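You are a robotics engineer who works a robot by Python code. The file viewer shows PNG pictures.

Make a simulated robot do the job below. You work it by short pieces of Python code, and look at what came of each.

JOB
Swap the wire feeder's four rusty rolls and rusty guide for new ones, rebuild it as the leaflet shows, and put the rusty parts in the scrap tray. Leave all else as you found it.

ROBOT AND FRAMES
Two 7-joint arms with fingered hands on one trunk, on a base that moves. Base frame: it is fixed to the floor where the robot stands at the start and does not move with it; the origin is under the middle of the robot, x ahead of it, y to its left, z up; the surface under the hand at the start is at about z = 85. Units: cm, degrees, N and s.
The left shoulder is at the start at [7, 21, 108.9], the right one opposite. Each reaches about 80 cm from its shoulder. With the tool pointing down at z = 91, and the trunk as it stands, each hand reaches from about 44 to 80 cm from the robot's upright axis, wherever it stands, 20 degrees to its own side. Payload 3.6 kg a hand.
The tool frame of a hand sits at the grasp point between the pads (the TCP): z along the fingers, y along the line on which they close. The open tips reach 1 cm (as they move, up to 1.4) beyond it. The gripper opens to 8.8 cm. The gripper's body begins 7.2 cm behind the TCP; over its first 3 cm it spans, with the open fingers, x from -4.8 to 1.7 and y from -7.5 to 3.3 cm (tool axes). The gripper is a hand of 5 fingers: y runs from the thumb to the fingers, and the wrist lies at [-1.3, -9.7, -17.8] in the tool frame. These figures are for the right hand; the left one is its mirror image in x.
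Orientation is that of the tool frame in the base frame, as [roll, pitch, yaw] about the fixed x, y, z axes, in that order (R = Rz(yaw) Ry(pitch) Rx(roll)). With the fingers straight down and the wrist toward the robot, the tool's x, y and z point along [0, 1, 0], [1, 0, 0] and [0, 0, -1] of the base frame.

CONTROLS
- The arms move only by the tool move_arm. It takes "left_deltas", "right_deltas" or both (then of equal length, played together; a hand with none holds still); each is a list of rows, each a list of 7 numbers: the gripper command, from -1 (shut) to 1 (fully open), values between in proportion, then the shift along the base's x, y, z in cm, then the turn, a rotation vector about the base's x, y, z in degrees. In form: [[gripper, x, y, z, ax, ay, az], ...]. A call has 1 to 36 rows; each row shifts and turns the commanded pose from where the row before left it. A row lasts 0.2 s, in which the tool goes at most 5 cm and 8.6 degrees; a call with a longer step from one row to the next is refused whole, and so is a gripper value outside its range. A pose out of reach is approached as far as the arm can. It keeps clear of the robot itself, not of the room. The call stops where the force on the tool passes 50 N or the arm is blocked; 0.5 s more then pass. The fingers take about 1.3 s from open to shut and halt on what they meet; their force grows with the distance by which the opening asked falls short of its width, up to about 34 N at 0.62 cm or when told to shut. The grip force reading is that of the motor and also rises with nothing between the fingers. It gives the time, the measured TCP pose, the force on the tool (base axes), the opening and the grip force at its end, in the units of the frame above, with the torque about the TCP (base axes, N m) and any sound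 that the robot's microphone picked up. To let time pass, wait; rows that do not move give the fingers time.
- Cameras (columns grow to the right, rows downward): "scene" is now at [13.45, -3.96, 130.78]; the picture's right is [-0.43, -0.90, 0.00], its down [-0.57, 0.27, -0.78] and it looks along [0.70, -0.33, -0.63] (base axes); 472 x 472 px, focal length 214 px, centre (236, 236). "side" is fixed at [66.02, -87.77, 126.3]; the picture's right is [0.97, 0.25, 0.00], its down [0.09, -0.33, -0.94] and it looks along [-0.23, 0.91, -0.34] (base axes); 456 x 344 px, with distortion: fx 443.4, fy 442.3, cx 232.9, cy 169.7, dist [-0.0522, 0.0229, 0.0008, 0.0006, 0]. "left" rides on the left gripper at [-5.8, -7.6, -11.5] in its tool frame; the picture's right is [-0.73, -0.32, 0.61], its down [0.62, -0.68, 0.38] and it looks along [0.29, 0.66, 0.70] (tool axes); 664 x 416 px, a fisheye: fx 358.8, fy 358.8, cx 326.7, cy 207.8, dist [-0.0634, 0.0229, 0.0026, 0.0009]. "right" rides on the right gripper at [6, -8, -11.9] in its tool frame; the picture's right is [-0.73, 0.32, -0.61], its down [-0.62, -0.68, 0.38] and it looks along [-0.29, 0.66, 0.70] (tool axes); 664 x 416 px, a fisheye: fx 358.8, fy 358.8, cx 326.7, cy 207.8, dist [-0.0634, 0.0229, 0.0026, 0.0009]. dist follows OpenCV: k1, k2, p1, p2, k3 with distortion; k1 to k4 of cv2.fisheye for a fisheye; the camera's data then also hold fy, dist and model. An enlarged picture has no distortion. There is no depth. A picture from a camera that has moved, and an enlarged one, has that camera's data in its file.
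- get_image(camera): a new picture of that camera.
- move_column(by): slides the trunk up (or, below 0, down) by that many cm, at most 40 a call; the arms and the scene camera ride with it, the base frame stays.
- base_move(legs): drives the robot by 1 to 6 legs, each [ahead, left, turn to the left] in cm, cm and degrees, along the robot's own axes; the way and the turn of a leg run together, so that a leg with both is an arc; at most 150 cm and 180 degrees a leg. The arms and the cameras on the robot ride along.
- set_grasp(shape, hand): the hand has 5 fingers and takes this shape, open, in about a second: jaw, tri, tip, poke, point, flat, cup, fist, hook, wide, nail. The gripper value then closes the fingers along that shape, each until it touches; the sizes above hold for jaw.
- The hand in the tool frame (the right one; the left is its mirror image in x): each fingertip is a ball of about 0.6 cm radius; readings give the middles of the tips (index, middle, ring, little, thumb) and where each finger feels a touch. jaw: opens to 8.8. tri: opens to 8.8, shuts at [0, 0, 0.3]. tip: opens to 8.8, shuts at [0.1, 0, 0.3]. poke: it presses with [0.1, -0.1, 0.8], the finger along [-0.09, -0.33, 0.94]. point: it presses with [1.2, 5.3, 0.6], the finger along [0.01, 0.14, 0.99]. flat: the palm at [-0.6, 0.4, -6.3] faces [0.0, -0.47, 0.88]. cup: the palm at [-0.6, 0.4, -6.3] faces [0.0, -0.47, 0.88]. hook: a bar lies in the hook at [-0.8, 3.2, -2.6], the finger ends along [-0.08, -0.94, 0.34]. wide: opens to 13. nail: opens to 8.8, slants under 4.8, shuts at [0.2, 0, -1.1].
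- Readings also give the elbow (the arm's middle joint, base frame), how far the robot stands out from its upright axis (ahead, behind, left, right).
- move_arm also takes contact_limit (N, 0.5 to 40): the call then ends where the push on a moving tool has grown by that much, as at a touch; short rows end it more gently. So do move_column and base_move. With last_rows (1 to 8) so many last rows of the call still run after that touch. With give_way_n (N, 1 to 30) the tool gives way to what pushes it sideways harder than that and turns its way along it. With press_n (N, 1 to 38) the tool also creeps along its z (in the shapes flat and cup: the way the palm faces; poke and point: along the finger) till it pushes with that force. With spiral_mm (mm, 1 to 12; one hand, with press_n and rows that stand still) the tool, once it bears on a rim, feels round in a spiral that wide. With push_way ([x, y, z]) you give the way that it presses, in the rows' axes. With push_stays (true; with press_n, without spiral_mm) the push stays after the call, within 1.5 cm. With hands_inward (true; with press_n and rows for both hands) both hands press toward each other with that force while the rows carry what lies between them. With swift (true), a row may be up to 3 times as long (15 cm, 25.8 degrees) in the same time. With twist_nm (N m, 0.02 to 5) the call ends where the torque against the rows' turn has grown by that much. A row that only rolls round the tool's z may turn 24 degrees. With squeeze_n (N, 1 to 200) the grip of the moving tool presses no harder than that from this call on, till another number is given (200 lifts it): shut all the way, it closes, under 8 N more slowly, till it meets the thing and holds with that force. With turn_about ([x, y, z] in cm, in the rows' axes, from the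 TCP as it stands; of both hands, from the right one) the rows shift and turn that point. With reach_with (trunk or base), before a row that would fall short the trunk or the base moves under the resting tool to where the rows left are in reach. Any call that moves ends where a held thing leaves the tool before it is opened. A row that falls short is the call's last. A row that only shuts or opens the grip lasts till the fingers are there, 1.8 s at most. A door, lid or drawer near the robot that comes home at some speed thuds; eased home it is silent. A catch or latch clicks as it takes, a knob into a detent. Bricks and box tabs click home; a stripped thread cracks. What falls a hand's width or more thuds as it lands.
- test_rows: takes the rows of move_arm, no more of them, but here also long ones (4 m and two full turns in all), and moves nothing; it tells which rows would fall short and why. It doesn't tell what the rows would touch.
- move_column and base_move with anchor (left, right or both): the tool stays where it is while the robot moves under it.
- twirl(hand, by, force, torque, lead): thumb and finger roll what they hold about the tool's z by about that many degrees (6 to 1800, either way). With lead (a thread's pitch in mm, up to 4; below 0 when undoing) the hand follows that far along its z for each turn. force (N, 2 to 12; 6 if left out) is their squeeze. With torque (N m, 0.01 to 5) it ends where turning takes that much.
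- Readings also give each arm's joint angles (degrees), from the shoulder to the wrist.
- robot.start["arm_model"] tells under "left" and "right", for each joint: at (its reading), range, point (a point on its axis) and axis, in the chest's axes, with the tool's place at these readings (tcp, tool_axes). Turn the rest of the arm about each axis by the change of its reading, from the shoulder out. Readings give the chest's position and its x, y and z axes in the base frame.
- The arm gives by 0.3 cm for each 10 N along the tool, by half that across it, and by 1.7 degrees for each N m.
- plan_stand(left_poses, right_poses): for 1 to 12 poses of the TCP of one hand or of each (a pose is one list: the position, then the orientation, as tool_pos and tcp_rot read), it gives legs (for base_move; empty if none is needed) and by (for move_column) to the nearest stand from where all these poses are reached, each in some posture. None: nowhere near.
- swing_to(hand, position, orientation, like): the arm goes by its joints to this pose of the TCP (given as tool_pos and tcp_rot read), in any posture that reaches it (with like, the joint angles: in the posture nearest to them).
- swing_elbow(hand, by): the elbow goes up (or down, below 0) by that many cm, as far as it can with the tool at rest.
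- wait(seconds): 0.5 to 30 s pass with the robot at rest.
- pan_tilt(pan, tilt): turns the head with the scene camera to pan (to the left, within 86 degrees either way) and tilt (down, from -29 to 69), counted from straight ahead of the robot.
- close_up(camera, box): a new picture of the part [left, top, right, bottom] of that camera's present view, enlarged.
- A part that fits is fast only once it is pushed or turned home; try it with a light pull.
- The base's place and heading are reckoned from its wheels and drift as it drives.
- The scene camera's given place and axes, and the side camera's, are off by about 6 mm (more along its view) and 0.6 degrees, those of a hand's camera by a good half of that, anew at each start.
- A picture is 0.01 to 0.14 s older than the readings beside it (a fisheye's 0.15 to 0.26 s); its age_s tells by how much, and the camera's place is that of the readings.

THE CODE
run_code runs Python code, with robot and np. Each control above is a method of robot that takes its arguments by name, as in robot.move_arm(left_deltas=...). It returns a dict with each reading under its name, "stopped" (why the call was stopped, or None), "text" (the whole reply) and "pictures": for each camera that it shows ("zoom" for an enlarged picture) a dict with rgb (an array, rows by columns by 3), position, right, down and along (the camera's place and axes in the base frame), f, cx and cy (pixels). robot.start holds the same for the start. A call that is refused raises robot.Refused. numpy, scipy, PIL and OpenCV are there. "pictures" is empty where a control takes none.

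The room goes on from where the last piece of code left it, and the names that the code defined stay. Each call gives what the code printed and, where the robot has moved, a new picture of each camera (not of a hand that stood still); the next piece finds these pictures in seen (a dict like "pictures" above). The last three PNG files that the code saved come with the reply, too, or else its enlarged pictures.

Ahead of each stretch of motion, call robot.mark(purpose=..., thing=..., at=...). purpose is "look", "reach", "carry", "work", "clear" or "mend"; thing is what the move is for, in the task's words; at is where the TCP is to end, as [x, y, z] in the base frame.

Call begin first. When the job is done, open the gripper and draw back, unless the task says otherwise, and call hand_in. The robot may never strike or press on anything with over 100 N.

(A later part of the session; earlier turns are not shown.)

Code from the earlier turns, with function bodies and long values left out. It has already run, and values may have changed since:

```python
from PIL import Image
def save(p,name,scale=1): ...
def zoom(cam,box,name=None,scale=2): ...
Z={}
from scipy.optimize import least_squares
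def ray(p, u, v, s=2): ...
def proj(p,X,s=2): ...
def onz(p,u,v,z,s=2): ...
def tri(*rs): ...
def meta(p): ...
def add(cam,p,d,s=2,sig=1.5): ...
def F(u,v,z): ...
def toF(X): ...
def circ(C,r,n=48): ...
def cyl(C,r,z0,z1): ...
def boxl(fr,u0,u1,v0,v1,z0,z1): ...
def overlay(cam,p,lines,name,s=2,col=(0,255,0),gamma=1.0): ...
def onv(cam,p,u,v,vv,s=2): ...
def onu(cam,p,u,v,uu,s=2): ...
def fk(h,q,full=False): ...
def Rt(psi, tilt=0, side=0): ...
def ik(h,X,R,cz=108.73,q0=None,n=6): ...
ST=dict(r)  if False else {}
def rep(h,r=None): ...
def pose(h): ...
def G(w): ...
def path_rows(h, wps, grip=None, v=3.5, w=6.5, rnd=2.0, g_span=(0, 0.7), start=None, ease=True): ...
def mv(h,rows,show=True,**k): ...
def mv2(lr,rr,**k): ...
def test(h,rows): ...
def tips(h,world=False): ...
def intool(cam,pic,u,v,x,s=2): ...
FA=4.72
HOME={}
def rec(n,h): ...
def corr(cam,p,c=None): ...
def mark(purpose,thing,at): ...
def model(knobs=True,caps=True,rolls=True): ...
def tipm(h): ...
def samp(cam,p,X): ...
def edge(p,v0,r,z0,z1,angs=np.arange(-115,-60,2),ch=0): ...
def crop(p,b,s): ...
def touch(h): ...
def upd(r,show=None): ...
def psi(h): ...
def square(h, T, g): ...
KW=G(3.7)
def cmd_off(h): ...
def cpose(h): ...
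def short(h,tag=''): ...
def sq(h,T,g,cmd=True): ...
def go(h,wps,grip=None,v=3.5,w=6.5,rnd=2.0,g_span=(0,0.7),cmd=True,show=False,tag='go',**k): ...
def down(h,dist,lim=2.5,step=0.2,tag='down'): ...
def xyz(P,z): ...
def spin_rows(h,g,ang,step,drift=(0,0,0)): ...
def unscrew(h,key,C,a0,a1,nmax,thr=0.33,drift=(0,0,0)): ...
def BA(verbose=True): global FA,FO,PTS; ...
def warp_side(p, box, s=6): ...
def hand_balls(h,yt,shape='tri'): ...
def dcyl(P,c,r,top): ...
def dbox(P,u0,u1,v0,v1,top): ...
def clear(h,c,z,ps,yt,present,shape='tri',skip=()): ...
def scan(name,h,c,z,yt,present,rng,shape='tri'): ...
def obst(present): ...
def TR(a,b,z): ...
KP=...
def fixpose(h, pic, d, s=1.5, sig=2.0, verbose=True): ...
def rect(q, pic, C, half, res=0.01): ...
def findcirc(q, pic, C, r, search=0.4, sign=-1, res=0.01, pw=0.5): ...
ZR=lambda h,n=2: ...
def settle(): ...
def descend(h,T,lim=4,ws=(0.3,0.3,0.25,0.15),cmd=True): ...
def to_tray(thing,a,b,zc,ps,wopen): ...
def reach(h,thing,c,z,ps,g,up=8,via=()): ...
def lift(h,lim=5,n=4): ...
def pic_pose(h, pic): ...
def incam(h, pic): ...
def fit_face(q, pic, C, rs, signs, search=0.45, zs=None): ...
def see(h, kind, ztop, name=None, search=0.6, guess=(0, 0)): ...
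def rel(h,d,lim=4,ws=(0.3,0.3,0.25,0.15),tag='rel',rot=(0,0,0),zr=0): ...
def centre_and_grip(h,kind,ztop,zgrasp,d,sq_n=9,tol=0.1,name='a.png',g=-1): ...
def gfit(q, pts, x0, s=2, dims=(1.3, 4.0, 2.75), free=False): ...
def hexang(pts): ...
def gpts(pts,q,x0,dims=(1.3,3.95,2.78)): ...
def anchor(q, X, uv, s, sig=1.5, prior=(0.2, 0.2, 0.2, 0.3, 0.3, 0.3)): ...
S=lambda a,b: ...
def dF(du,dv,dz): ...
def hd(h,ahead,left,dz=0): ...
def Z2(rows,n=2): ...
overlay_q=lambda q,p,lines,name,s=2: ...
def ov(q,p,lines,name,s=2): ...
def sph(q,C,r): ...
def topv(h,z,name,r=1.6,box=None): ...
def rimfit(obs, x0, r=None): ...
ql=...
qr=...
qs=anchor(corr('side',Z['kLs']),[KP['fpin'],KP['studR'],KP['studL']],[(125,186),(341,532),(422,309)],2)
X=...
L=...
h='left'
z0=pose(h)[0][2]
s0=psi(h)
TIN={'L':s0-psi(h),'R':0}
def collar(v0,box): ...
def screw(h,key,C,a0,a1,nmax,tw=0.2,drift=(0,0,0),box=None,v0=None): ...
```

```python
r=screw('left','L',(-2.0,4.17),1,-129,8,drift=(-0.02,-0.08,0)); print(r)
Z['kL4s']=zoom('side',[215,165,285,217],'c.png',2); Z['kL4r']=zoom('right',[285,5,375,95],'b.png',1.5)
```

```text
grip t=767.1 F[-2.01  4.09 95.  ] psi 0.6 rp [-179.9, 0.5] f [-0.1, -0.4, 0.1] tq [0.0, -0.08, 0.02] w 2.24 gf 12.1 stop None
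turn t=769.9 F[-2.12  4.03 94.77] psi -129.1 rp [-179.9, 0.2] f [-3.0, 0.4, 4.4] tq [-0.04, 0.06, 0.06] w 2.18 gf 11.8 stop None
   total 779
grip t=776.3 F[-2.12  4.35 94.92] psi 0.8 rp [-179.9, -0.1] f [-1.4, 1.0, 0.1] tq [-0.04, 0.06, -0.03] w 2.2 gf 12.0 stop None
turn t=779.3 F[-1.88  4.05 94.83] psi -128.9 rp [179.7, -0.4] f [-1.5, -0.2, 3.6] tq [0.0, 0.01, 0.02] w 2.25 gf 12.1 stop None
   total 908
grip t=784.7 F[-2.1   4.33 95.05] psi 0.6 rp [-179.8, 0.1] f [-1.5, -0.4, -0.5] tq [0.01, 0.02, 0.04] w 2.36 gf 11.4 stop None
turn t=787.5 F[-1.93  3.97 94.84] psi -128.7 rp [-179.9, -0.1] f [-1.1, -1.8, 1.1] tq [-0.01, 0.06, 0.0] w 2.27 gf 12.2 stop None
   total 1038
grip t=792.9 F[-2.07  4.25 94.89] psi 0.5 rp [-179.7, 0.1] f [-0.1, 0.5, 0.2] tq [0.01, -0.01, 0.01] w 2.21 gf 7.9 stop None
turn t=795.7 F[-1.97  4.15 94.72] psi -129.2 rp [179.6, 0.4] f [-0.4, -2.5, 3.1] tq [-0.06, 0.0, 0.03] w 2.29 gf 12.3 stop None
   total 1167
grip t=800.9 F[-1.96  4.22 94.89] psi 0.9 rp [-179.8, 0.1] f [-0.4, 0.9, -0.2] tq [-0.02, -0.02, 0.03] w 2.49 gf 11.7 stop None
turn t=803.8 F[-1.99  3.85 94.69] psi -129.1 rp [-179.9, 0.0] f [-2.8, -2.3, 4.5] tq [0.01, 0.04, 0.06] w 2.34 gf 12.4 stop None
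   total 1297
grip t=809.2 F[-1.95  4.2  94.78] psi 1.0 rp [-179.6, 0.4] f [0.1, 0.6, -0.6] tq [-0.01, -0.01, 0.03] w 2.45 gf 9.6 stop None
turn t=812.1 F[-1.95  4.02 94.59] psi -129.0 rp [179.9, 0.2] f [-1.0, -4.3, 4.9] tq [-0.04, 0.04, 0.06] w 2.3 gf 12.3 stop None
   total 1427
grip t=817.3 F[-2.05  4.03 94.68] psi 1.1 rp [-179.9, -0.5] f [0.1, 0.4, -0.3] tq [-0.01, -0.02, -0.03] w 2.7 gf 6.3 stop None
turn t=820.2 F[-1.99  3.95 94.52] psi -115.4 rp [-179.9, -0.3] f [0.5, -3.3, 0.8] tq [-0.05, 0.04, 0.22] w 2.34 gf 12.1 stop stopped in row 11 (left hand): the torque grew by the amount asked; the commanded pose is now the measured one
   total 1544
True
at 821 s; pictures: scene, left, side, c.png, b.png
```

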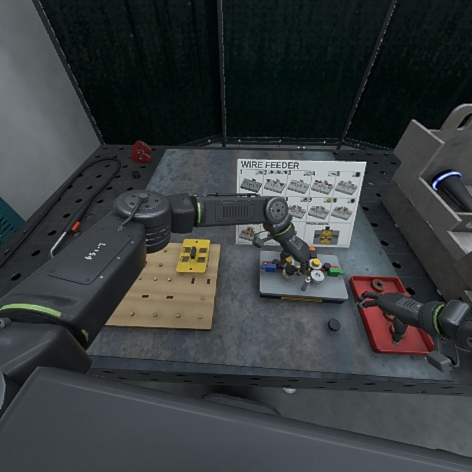

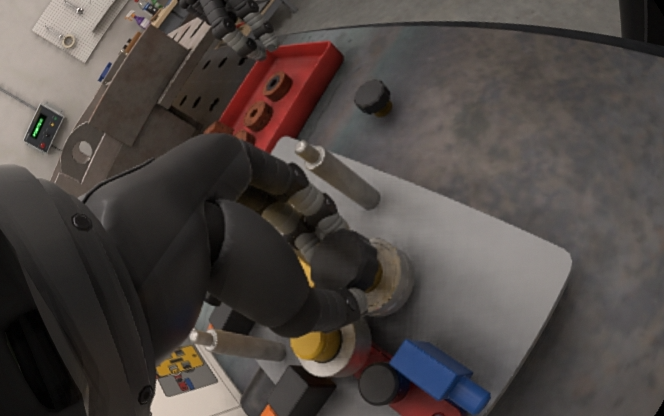

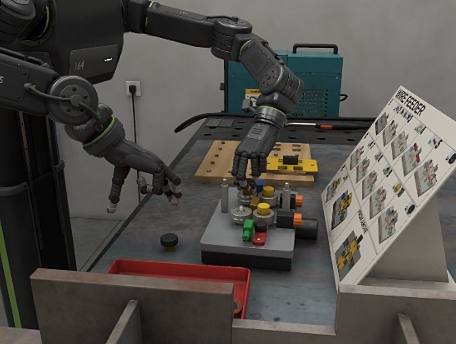

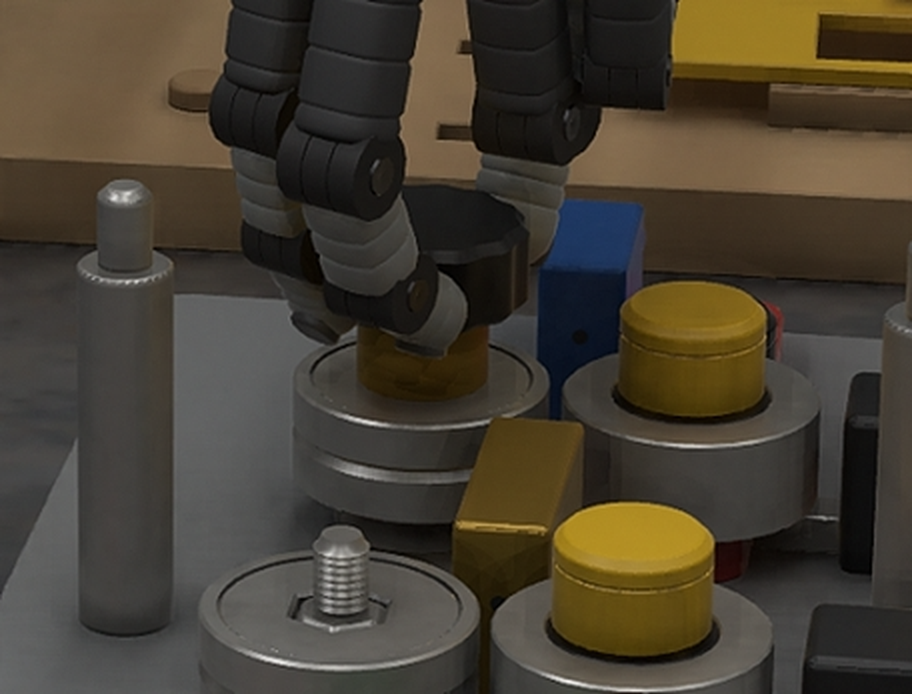

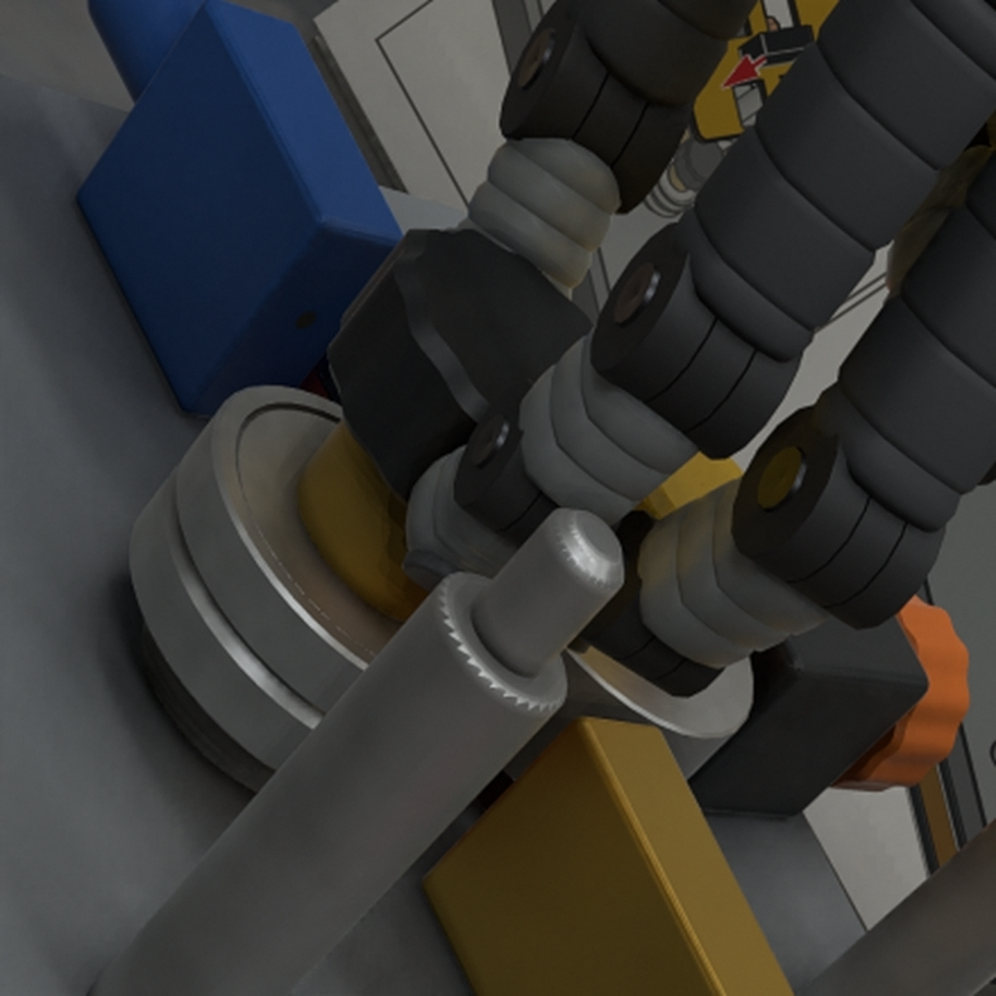

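```python
h='left'; rec('knobLnew',h); p=pose(h)[0]
mark('clear','left knob',xyz(p,99))
mv(h,[[KW,0,0,0,0,0,0]],show=False); short(h,'open'); touch(h)
rel(h,[0,0,1.8],lim=4,ws=(0.2,0.35,0.45),tag='up'); assert not ST['stopped']
p=pose(h)[0]; CP=HOME['cover_park']['p']; mark('reach','yellow cover',CP)
rows=path_rows(h,[(xyz(p,99.5),None),(xyz(CP,97),Rt(7.7-90)),(CP+[0,0,3.5],None)],G(3.0),rnd=2.0,start=cpose(h),g_span=(0.3,0.7))
t=robot.test_rows(left_deltas=rows)['text']; assert 'every row' in t,t
mv(h,rows,show=False); short(h,'over cover')
Z['kL5s']=zoom('side',[215,165,285,217],'c.png',2)
print('knob edge',edge(Z['kL5s'],4.2,1.5,93.3,94.2))
h='right'; T=xyz(HOME['knobR_park']['p'],87.78); mark('reach','right knob',T)
rows=path_rows(h,[(xyz(T,93.5),Rt(FA+70)),(T+[0,0,2.0],None)],G(4.3),rnd=2.0,start=cpose(h),g_span=(0,0.6),v=3)
t=robot.test_rows(right_deltas=rows)['text']; assert 'every row' in t,t
mv(h,Z2(rows),show=False); short(h,'over knob'); touch(h)
Z['kR0']=topv(h,87.95-pose(h)[0][2],'a.png')
```

```text
open t=823.2 F[-1.86  3.96 94.43] psi -115.6 rp [-179.8, -0.2] f [-0.1, -0.5, 0.6] tq [-0.02, 0.0, -0.01] w 3.63 gf 0.0 stop None
tips [[-0.79, 2.36, 0.39], [0.72, 2.35, 0.29], [-0.06, -2.54, 0.1]] touch None
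up t=824.6 F[-1.83  4.1  96.31] psi -115.7 rp [-179.8, -0.2] f [-0.6, 0.2, -0.5] tq [0.03, 0.0, 0.03] w 3.63 gf 0.1 stop None
over cover t=828.5 F[ 5.19 35.38 93.42] psi -87.2 rp [-179.7, 0.0] f [0.0, -0.4, 0.4] tq [0.02, 0.0, -0.01] w 2.95 gf 0.0 stop None
knob edge [93.719]
over knob t=832.3 F[-14.64  -8.16  89.66] psi 70.6 rp [179.9, 0.2] f [0.2, -0.6, 0.4] tq [0.02, 0.02, -0.02] w 4.42 gf 0.0 stop None
tips [[0.73, 2.85, 0.33], [-0.8, 2.73, 0.4], [-0.02, -2.83, 0.3]] touch None
at 832 s; pictures: scene, right, left, side, c.png, a.png
```

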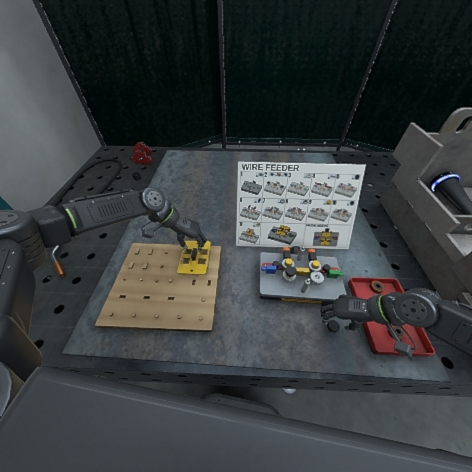

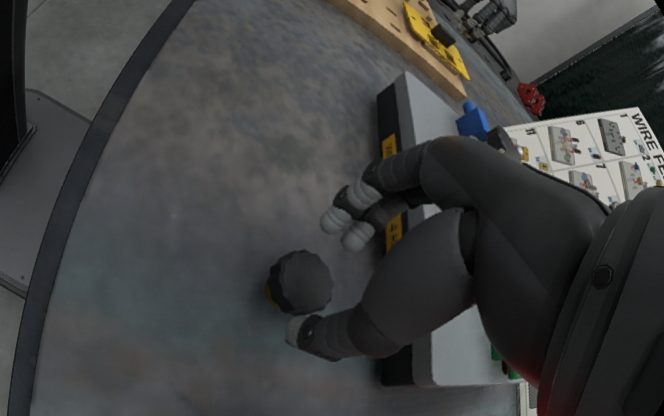

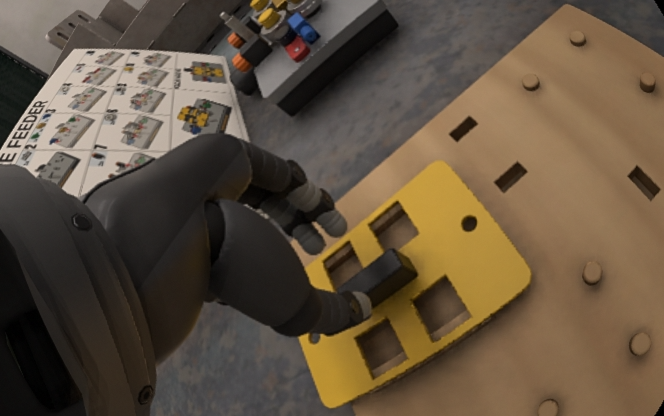

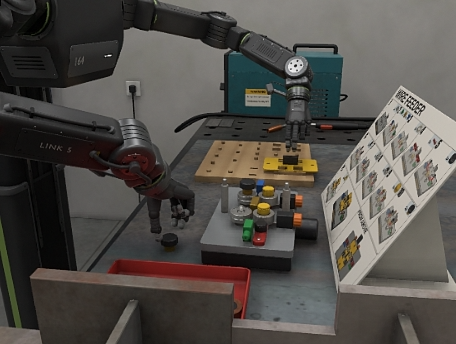

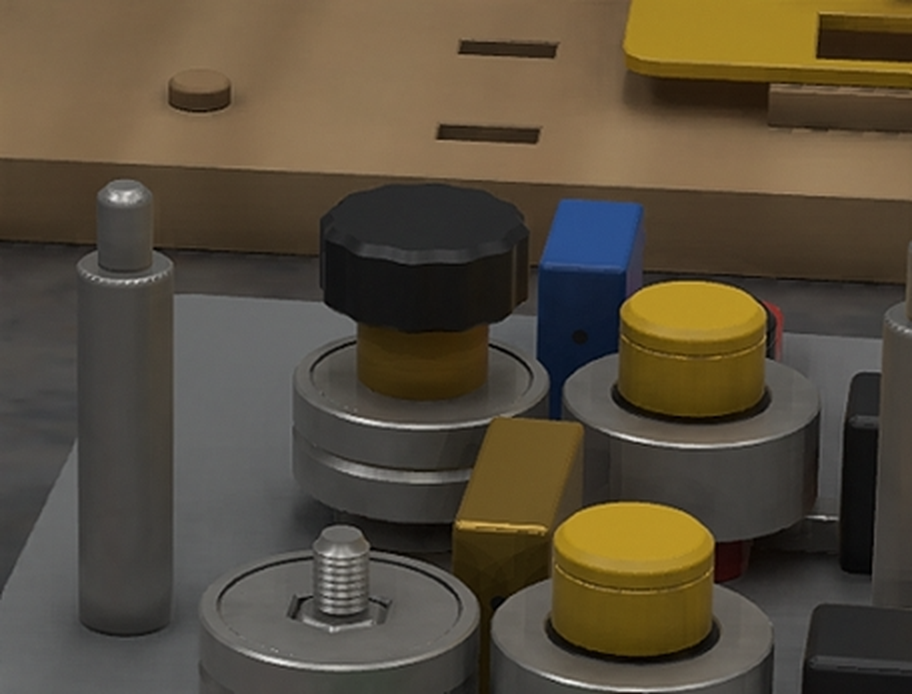

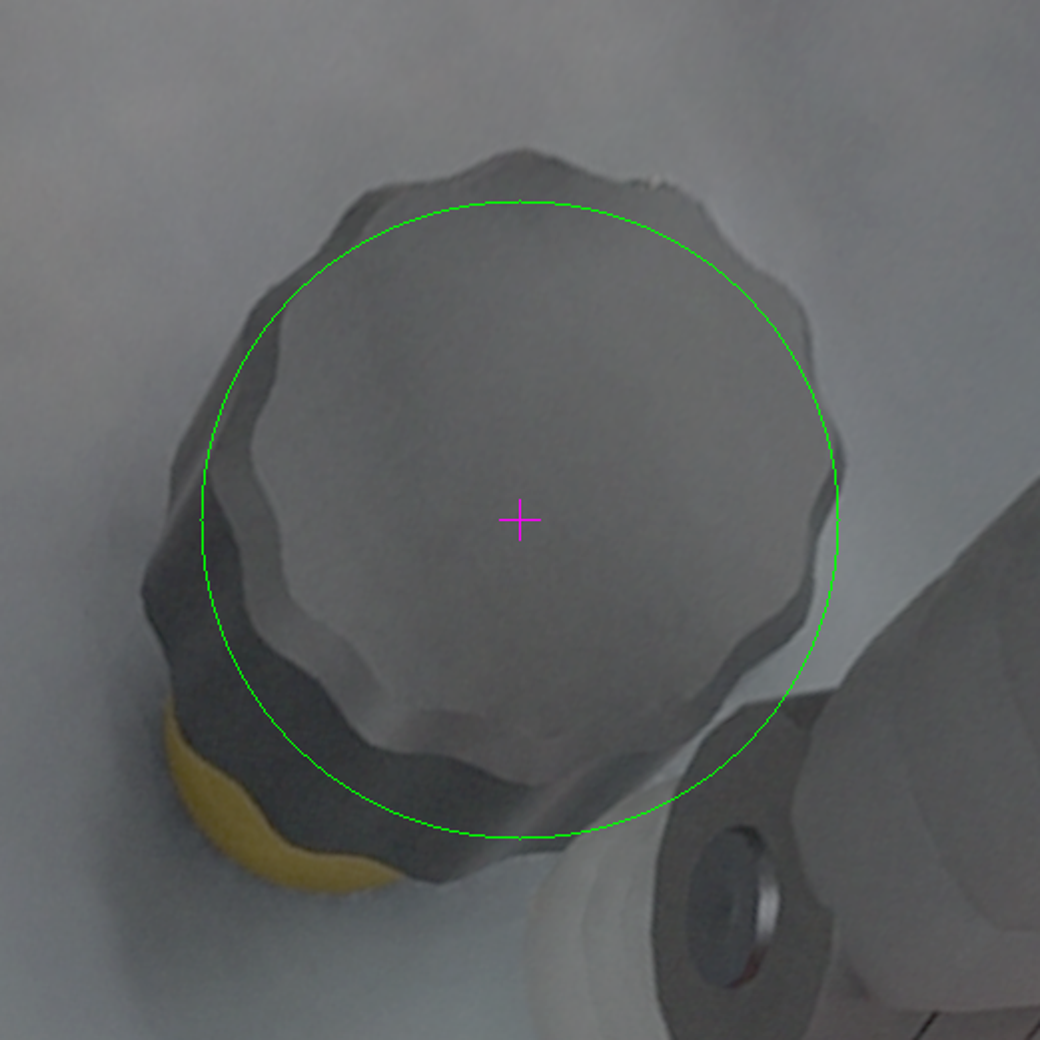

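```python
h='right'
rel(h,hd(h,0.28,-0.02,87.74-pose(h)[0][2]),zr=1); assert not ST['stopped']
mv(h,[[-1,0,0,0,0,0,0]]*3,squeeze_n=12,show=False); short(h,'grip'); touch(h)
assert sum(t is not None for t in ST['right_touch'])==3 and 1.9<ST['right_width']<2.9
mark('carry','right knob',F(-2,-4.2,95.2))
p=pose(h)[0]; T=F(-2.05,-4.12,96.2)
rows=path_rows(h,[(xyz(p,97),Rt(FA+90)),(F(-4,-6.5,99.3),Rt(FA+130)),(xyz(T,98.8),Rt(FA+139)),(T,None)],rnd=2.0,start=cpose(h),v=3.0)
t=robot.test_rows(right_deltas=rows)['text']; assert 'every row' in t,t
mv(h,Z2(rows),show=False); short(h,'above stud'); touch(h)
Z['kRw']=zoom('right',[130,110,410,390],'a.png',2)
Z['kRl']=zoom('left',[225,0,305,80],'b.png',1.5)
Z['kRs']=zoom('side',[210,180,280,232],'c.png',2)
```

```text
rel t=833.6 F[-14.54  -7.92  87.76] psi 70.6 rp [179.9, 0.2] f [0.3, -0.4, 0.3] tq [-0.01, 0.02, 0.0] w 4.42 gf 0.1 stop None
grip t=835.5 F[-14.55  -7.93  87.74] psi 70.6 rp [179.9, 0.2] f [0.4, 0.3, -1.1] tq [0.03, 0.02, 0.0] w 2.29 gf 11.8 stop None
tips [[0.81, 1.69, 0.35], [-0.81, 1.7, 0.21], [-0.06, -1.84, 0.21]] touch [[0.67, 1.4, 0.36], [-0.61, 1.36, 0.3], None, None, [0.04, -1.47, 0.25]]
above stud t=839.2 F[-1.87 -4.01 96.27] psi 139.1 rp [179.9, 0.0] f [-0.8, -0.3, -0.6] tq [-0.01, 0.04, -0.03] w 2.24 gf 12.1 stop None
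tips [[0.81, 1.69, 0.35], [-0.81, 1.7, 0.21], [-0.06, -1.84, 0.21]] touch [[0.67, 1.4, 0.24], [-0.56, 1.36, 0.28], None, None, [-0.01, -1.54, 0.16]]
at 839 s; pictures: scene, right, side, a.png, b.png, c.png
```

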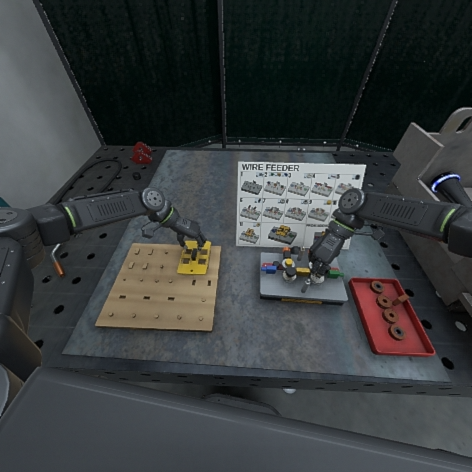

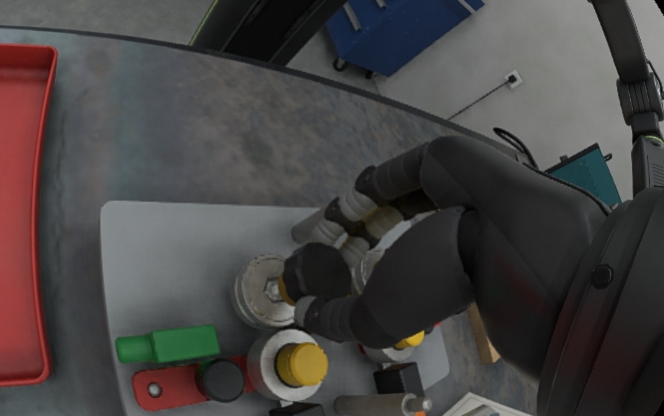

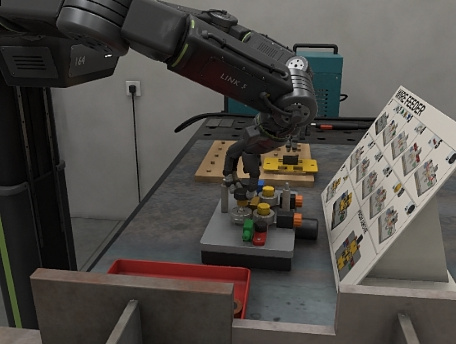

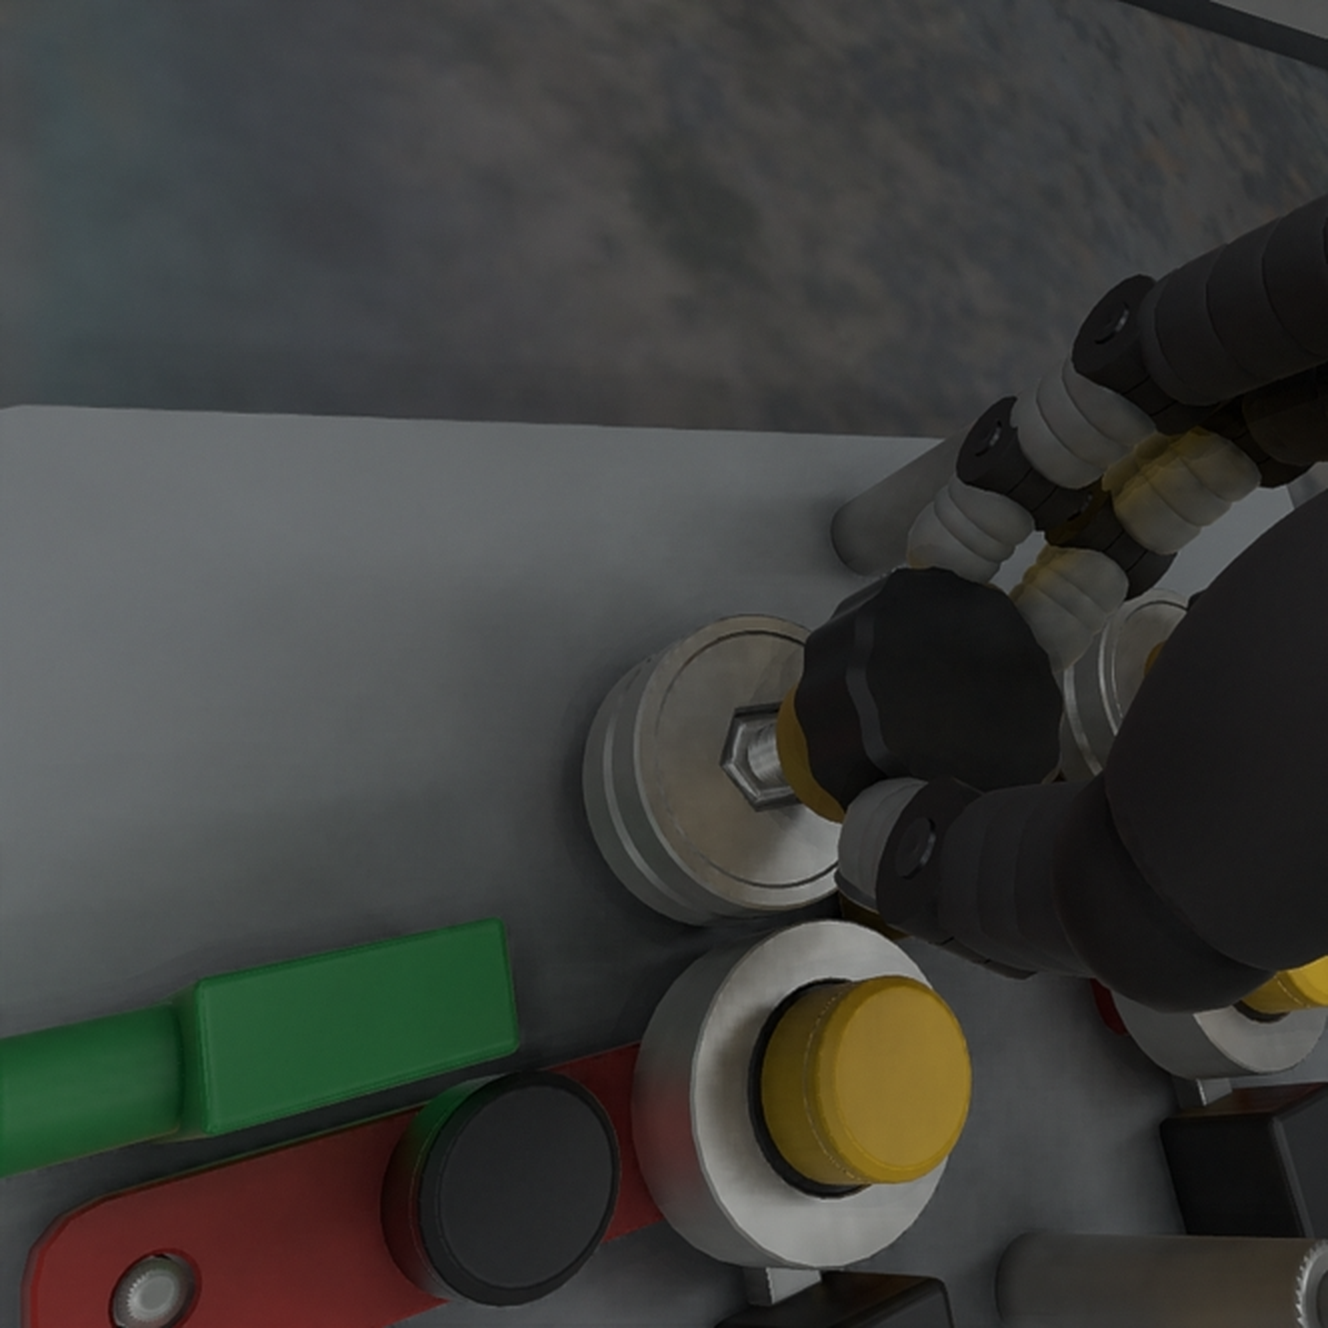

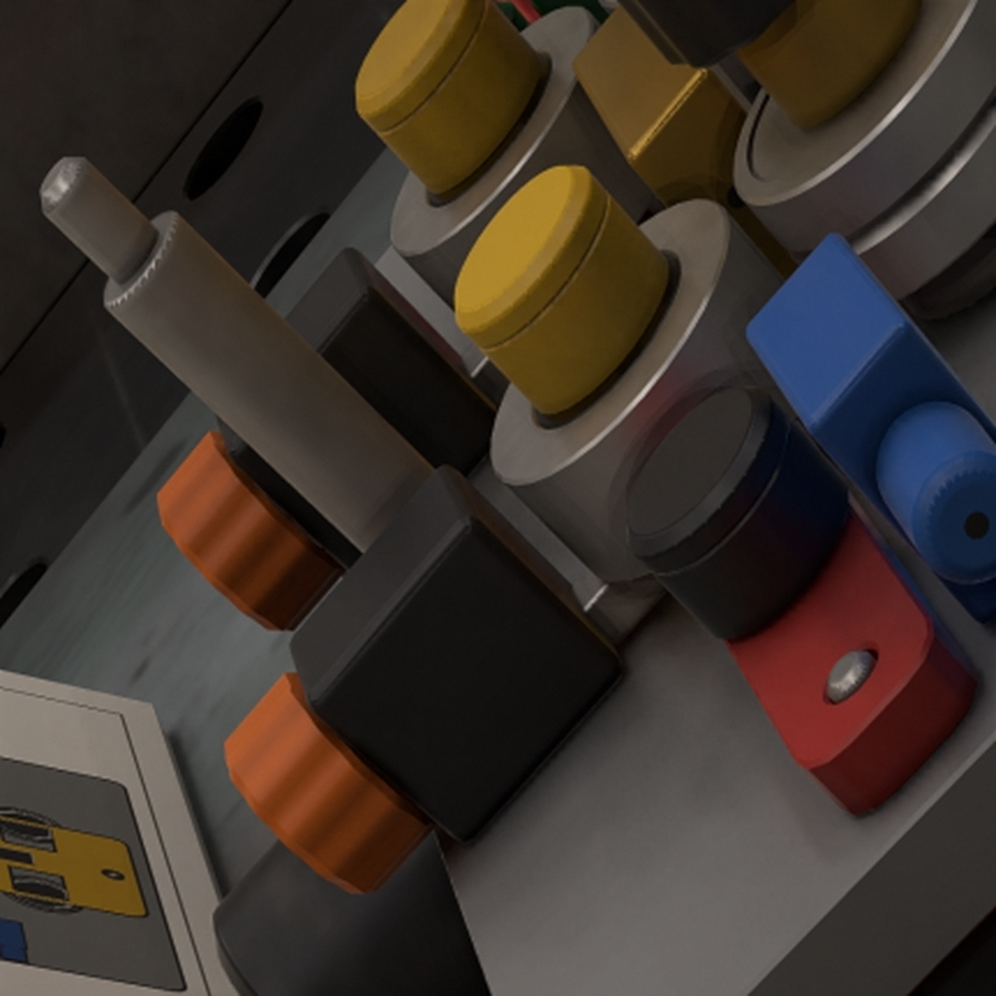

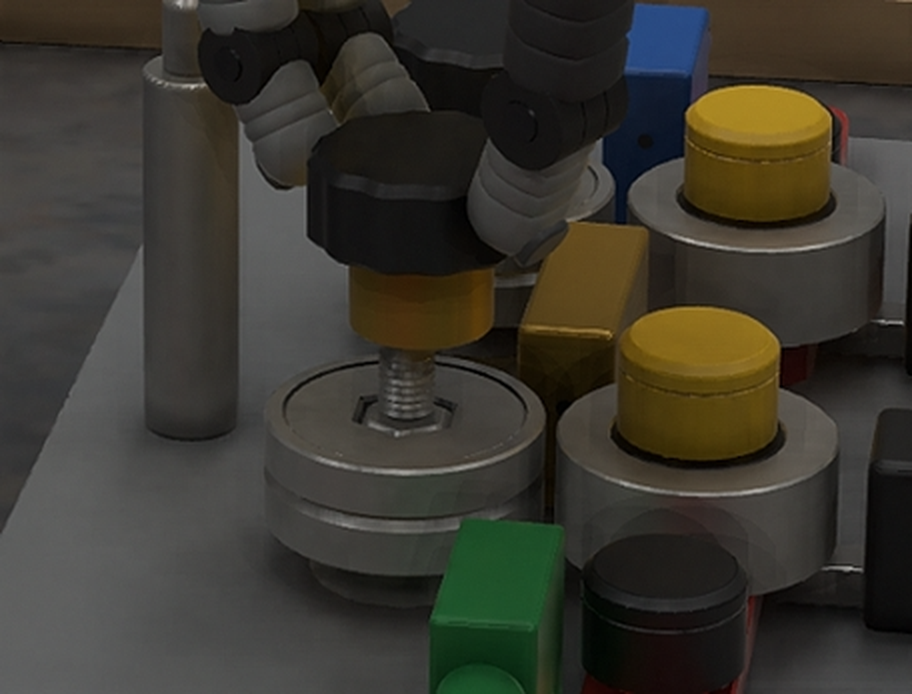

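```python
qr=corr('right',Z['kRw'])
A,s_=findcirc(qr,Z['kRw'],F(-2,-4.2,92.45),1.66,0.45,0); print(toF(A),s_, 'rap',toF(onz(qr,150,1294,90.92,2)))
qr=dict(qr); qr['position']=qr['position']+(F(-2,-4.2,92.45)-A)
qs=anchor(corr('side',Z['kRs']),[KP['fpin'],KP['studR'],KP['studL']],[(125+65.15,120-130.5),(341+65.15,466-130.5),(422+65.15,243-130.5)],2)
X=rimfit([(qr,2,[(777,735),(783,700),(783,770),(800,800),(835,821)]),(qs,2,[(350,325),(372,343),(421,351),(475,343),(494,326)])],F(-1.85,-4.1,93.9),r=0.98)
L=cyl(X,0.98,X[2],X[2]+1.3)+cyl(X,1.6,X[2]+1.3,X[2]+2.35)+cyl(F(-2,-4.2,0),0.4,92.45,93.35)+cyl(F(-2,-4.2,0),1.66,92.45,92.45)
ov(qr,Z['kRw'],L,'b.png',2); ov(qs,Z['kRs'],L,'c.png'); print(toF(cpose('right')[0]))
```

```text
[-2.24 -4.12 92.45] 0.21497227251529694 rap [  1.78 -11.12  90.92]
  anchor [-0.03 -0.14 -0.13  0.13 -0.13  0.03] res [-0.2  0.7 -0.5  1.3  0.7 -2. ]
  rim [-1.83 -3.87 93.6 ] [] rms 0.011
[-2.01 -4.16 96.19]
at 839 s; pictures: scene, side, b.png, c.png
```

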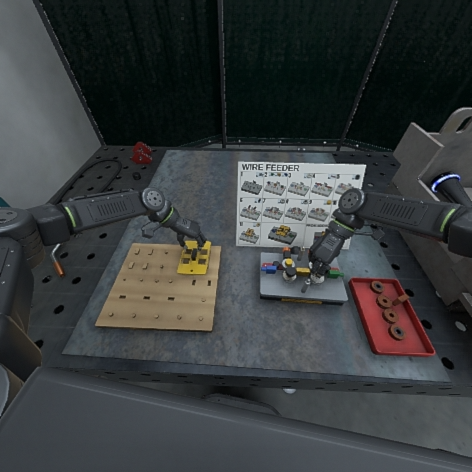

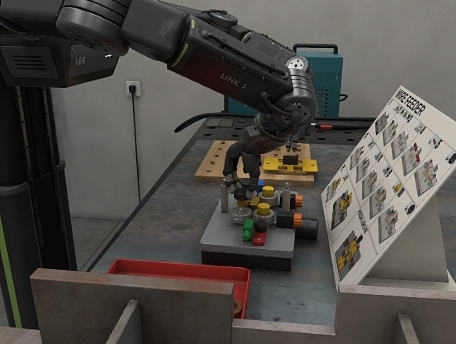

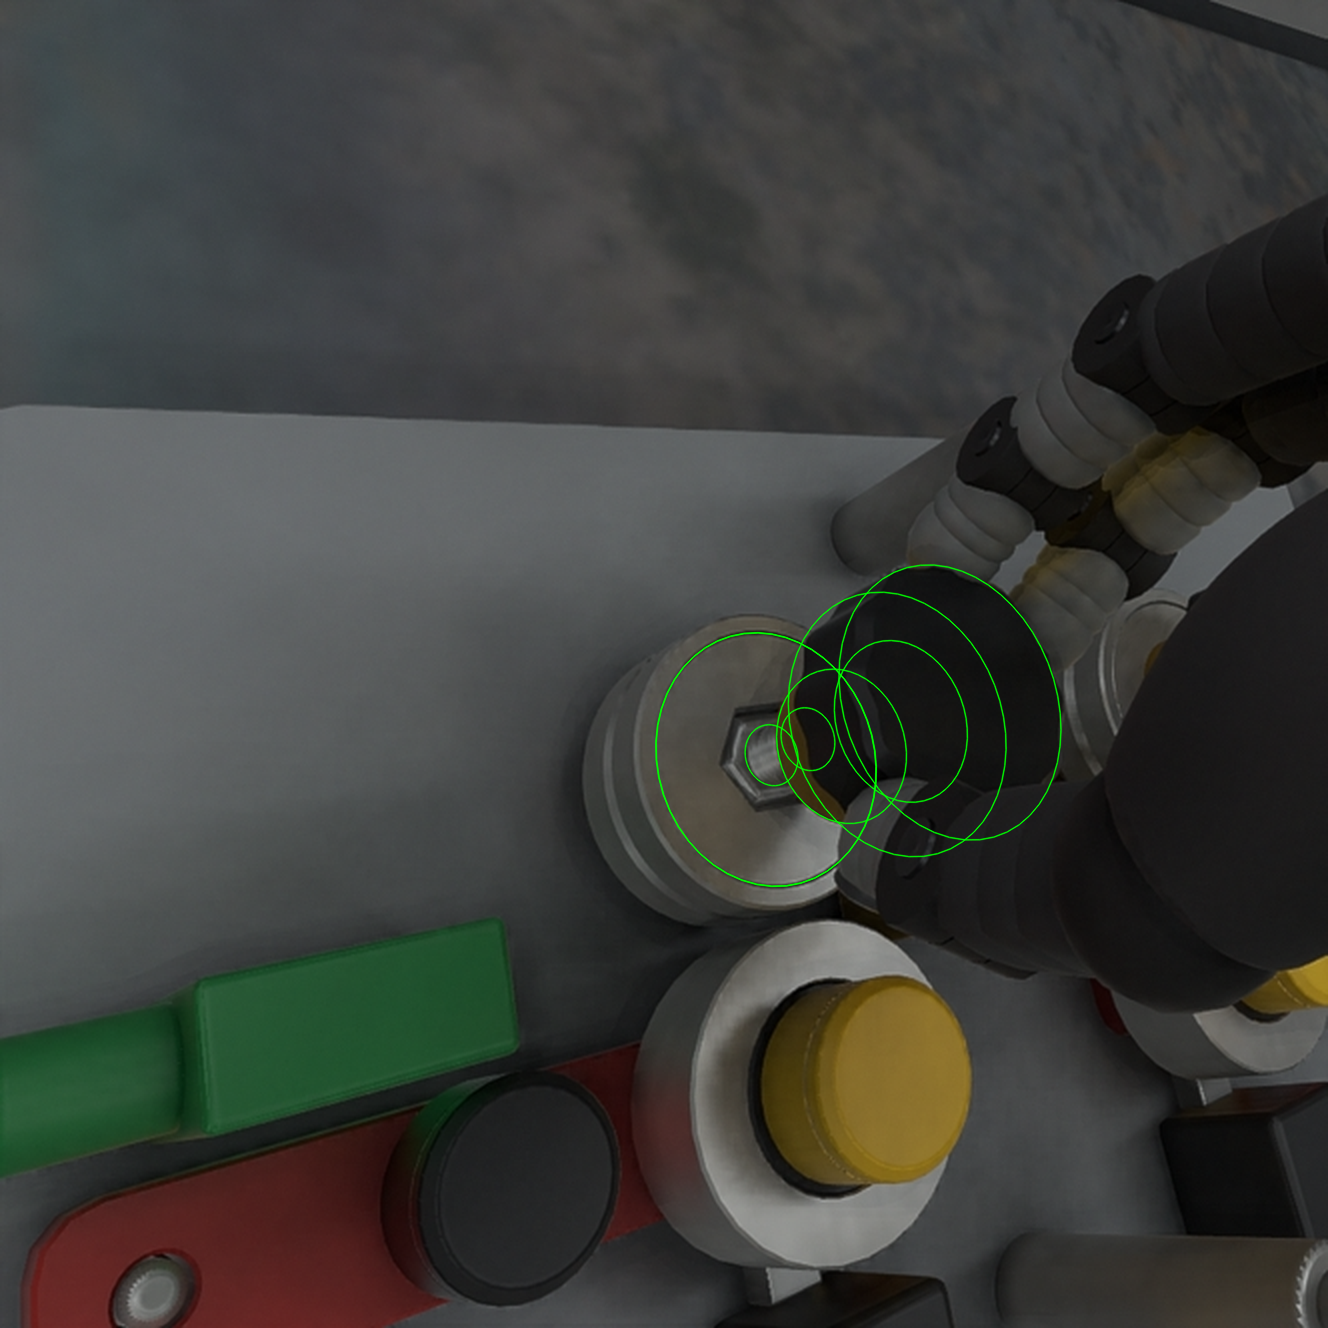

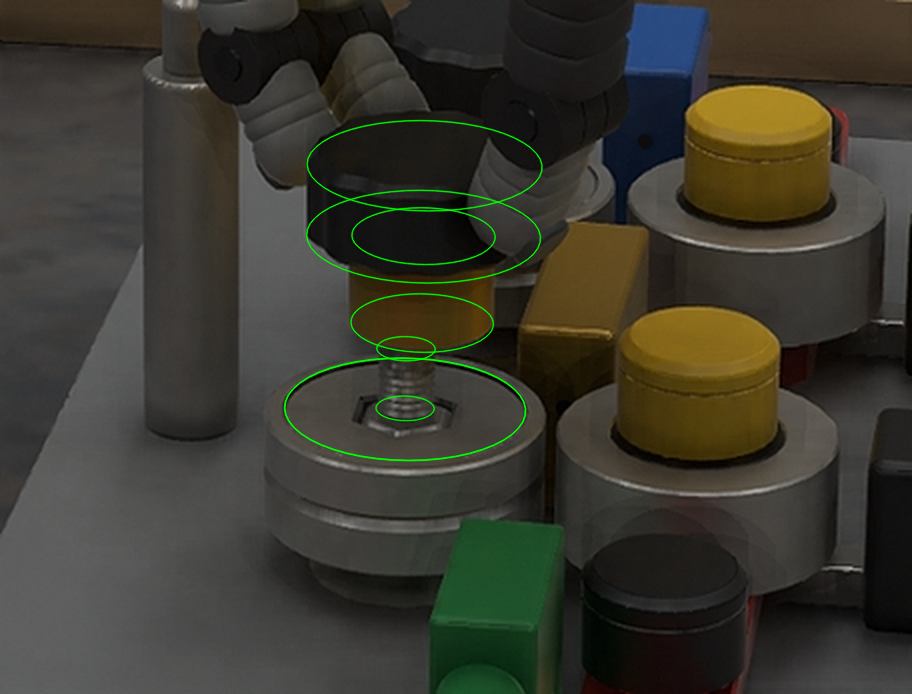

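```python
Z['kRc']=zoom('scene',[290,250,340,300],'a.png',2)
qc=anchor(corr('scene',Z['kRc']),[F(-2,4.2,92.45)],[tuple(proj(corr('scene',Z['kRc']),F(-2,4.2,92.45),2)[0])],2)
ov(qc,Z['kRc'],L+cyl(F(-5.8,0,0),0.7,90.03,95.7),'b.png',2)
```

```text
anchor [0. 0. 0. 0. 0. 0.] res [0. 0.]
at 839 s; pictures: a.png, b.png
```

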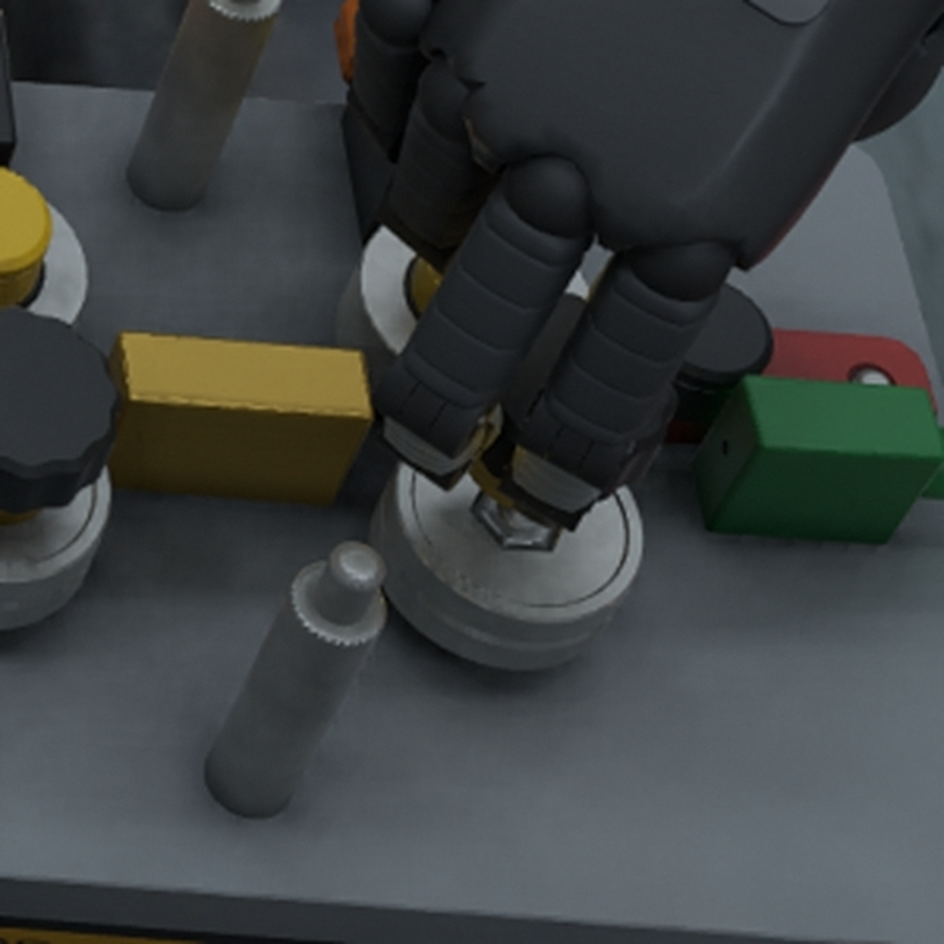

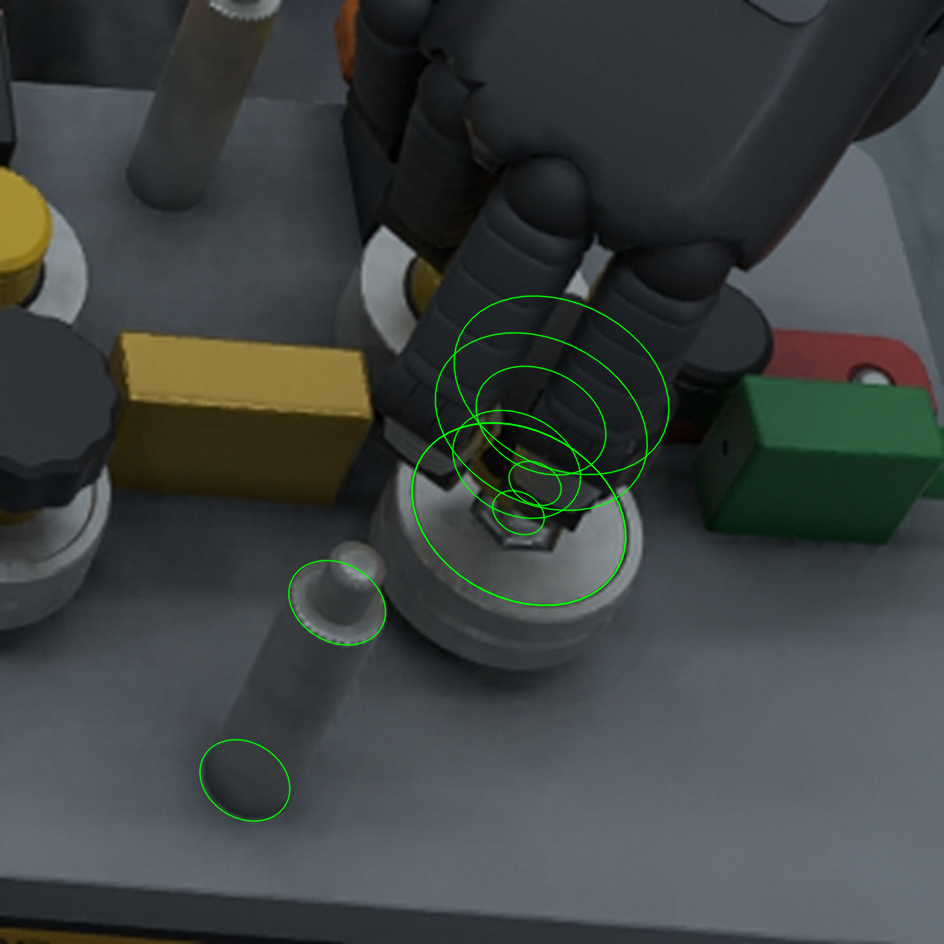

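```python
pc=zoom('scene',[305,262,331,288]); a=pc['rgb'].astype(float); im=(255*(a/255)**0.6).astype(np.uint8); Image.fromarray(im).resize((944,944),Image.LANCZOS).save('a.png'); Z['kRc2']=pc
qc=corr('scene',pc); A,s_=findcirc(qc,pc,F(-2,-4.2,92.45),1.66,0.3,0); print(toF(A),s_)
qc=dict(qc); qc['position']=qc['position']+(F(-2,-4.2,92.45)-A)
p2=dict(pc); p2['rgb']=im
ov(qc,p2,cyl(X,0.98,X[2],X[2])+cyl(F(-2,-4.2,0),1.66,92.45,92.45),'b.png',2)
pr=zoom('right',[255,245,325,315],'c.png',1.5); Z['kRr2']=pr
```

```text
[-2.   -4.23 92.45] 0.182197704911232
at 839 s; pictures: a.png, b.png, c.png
```

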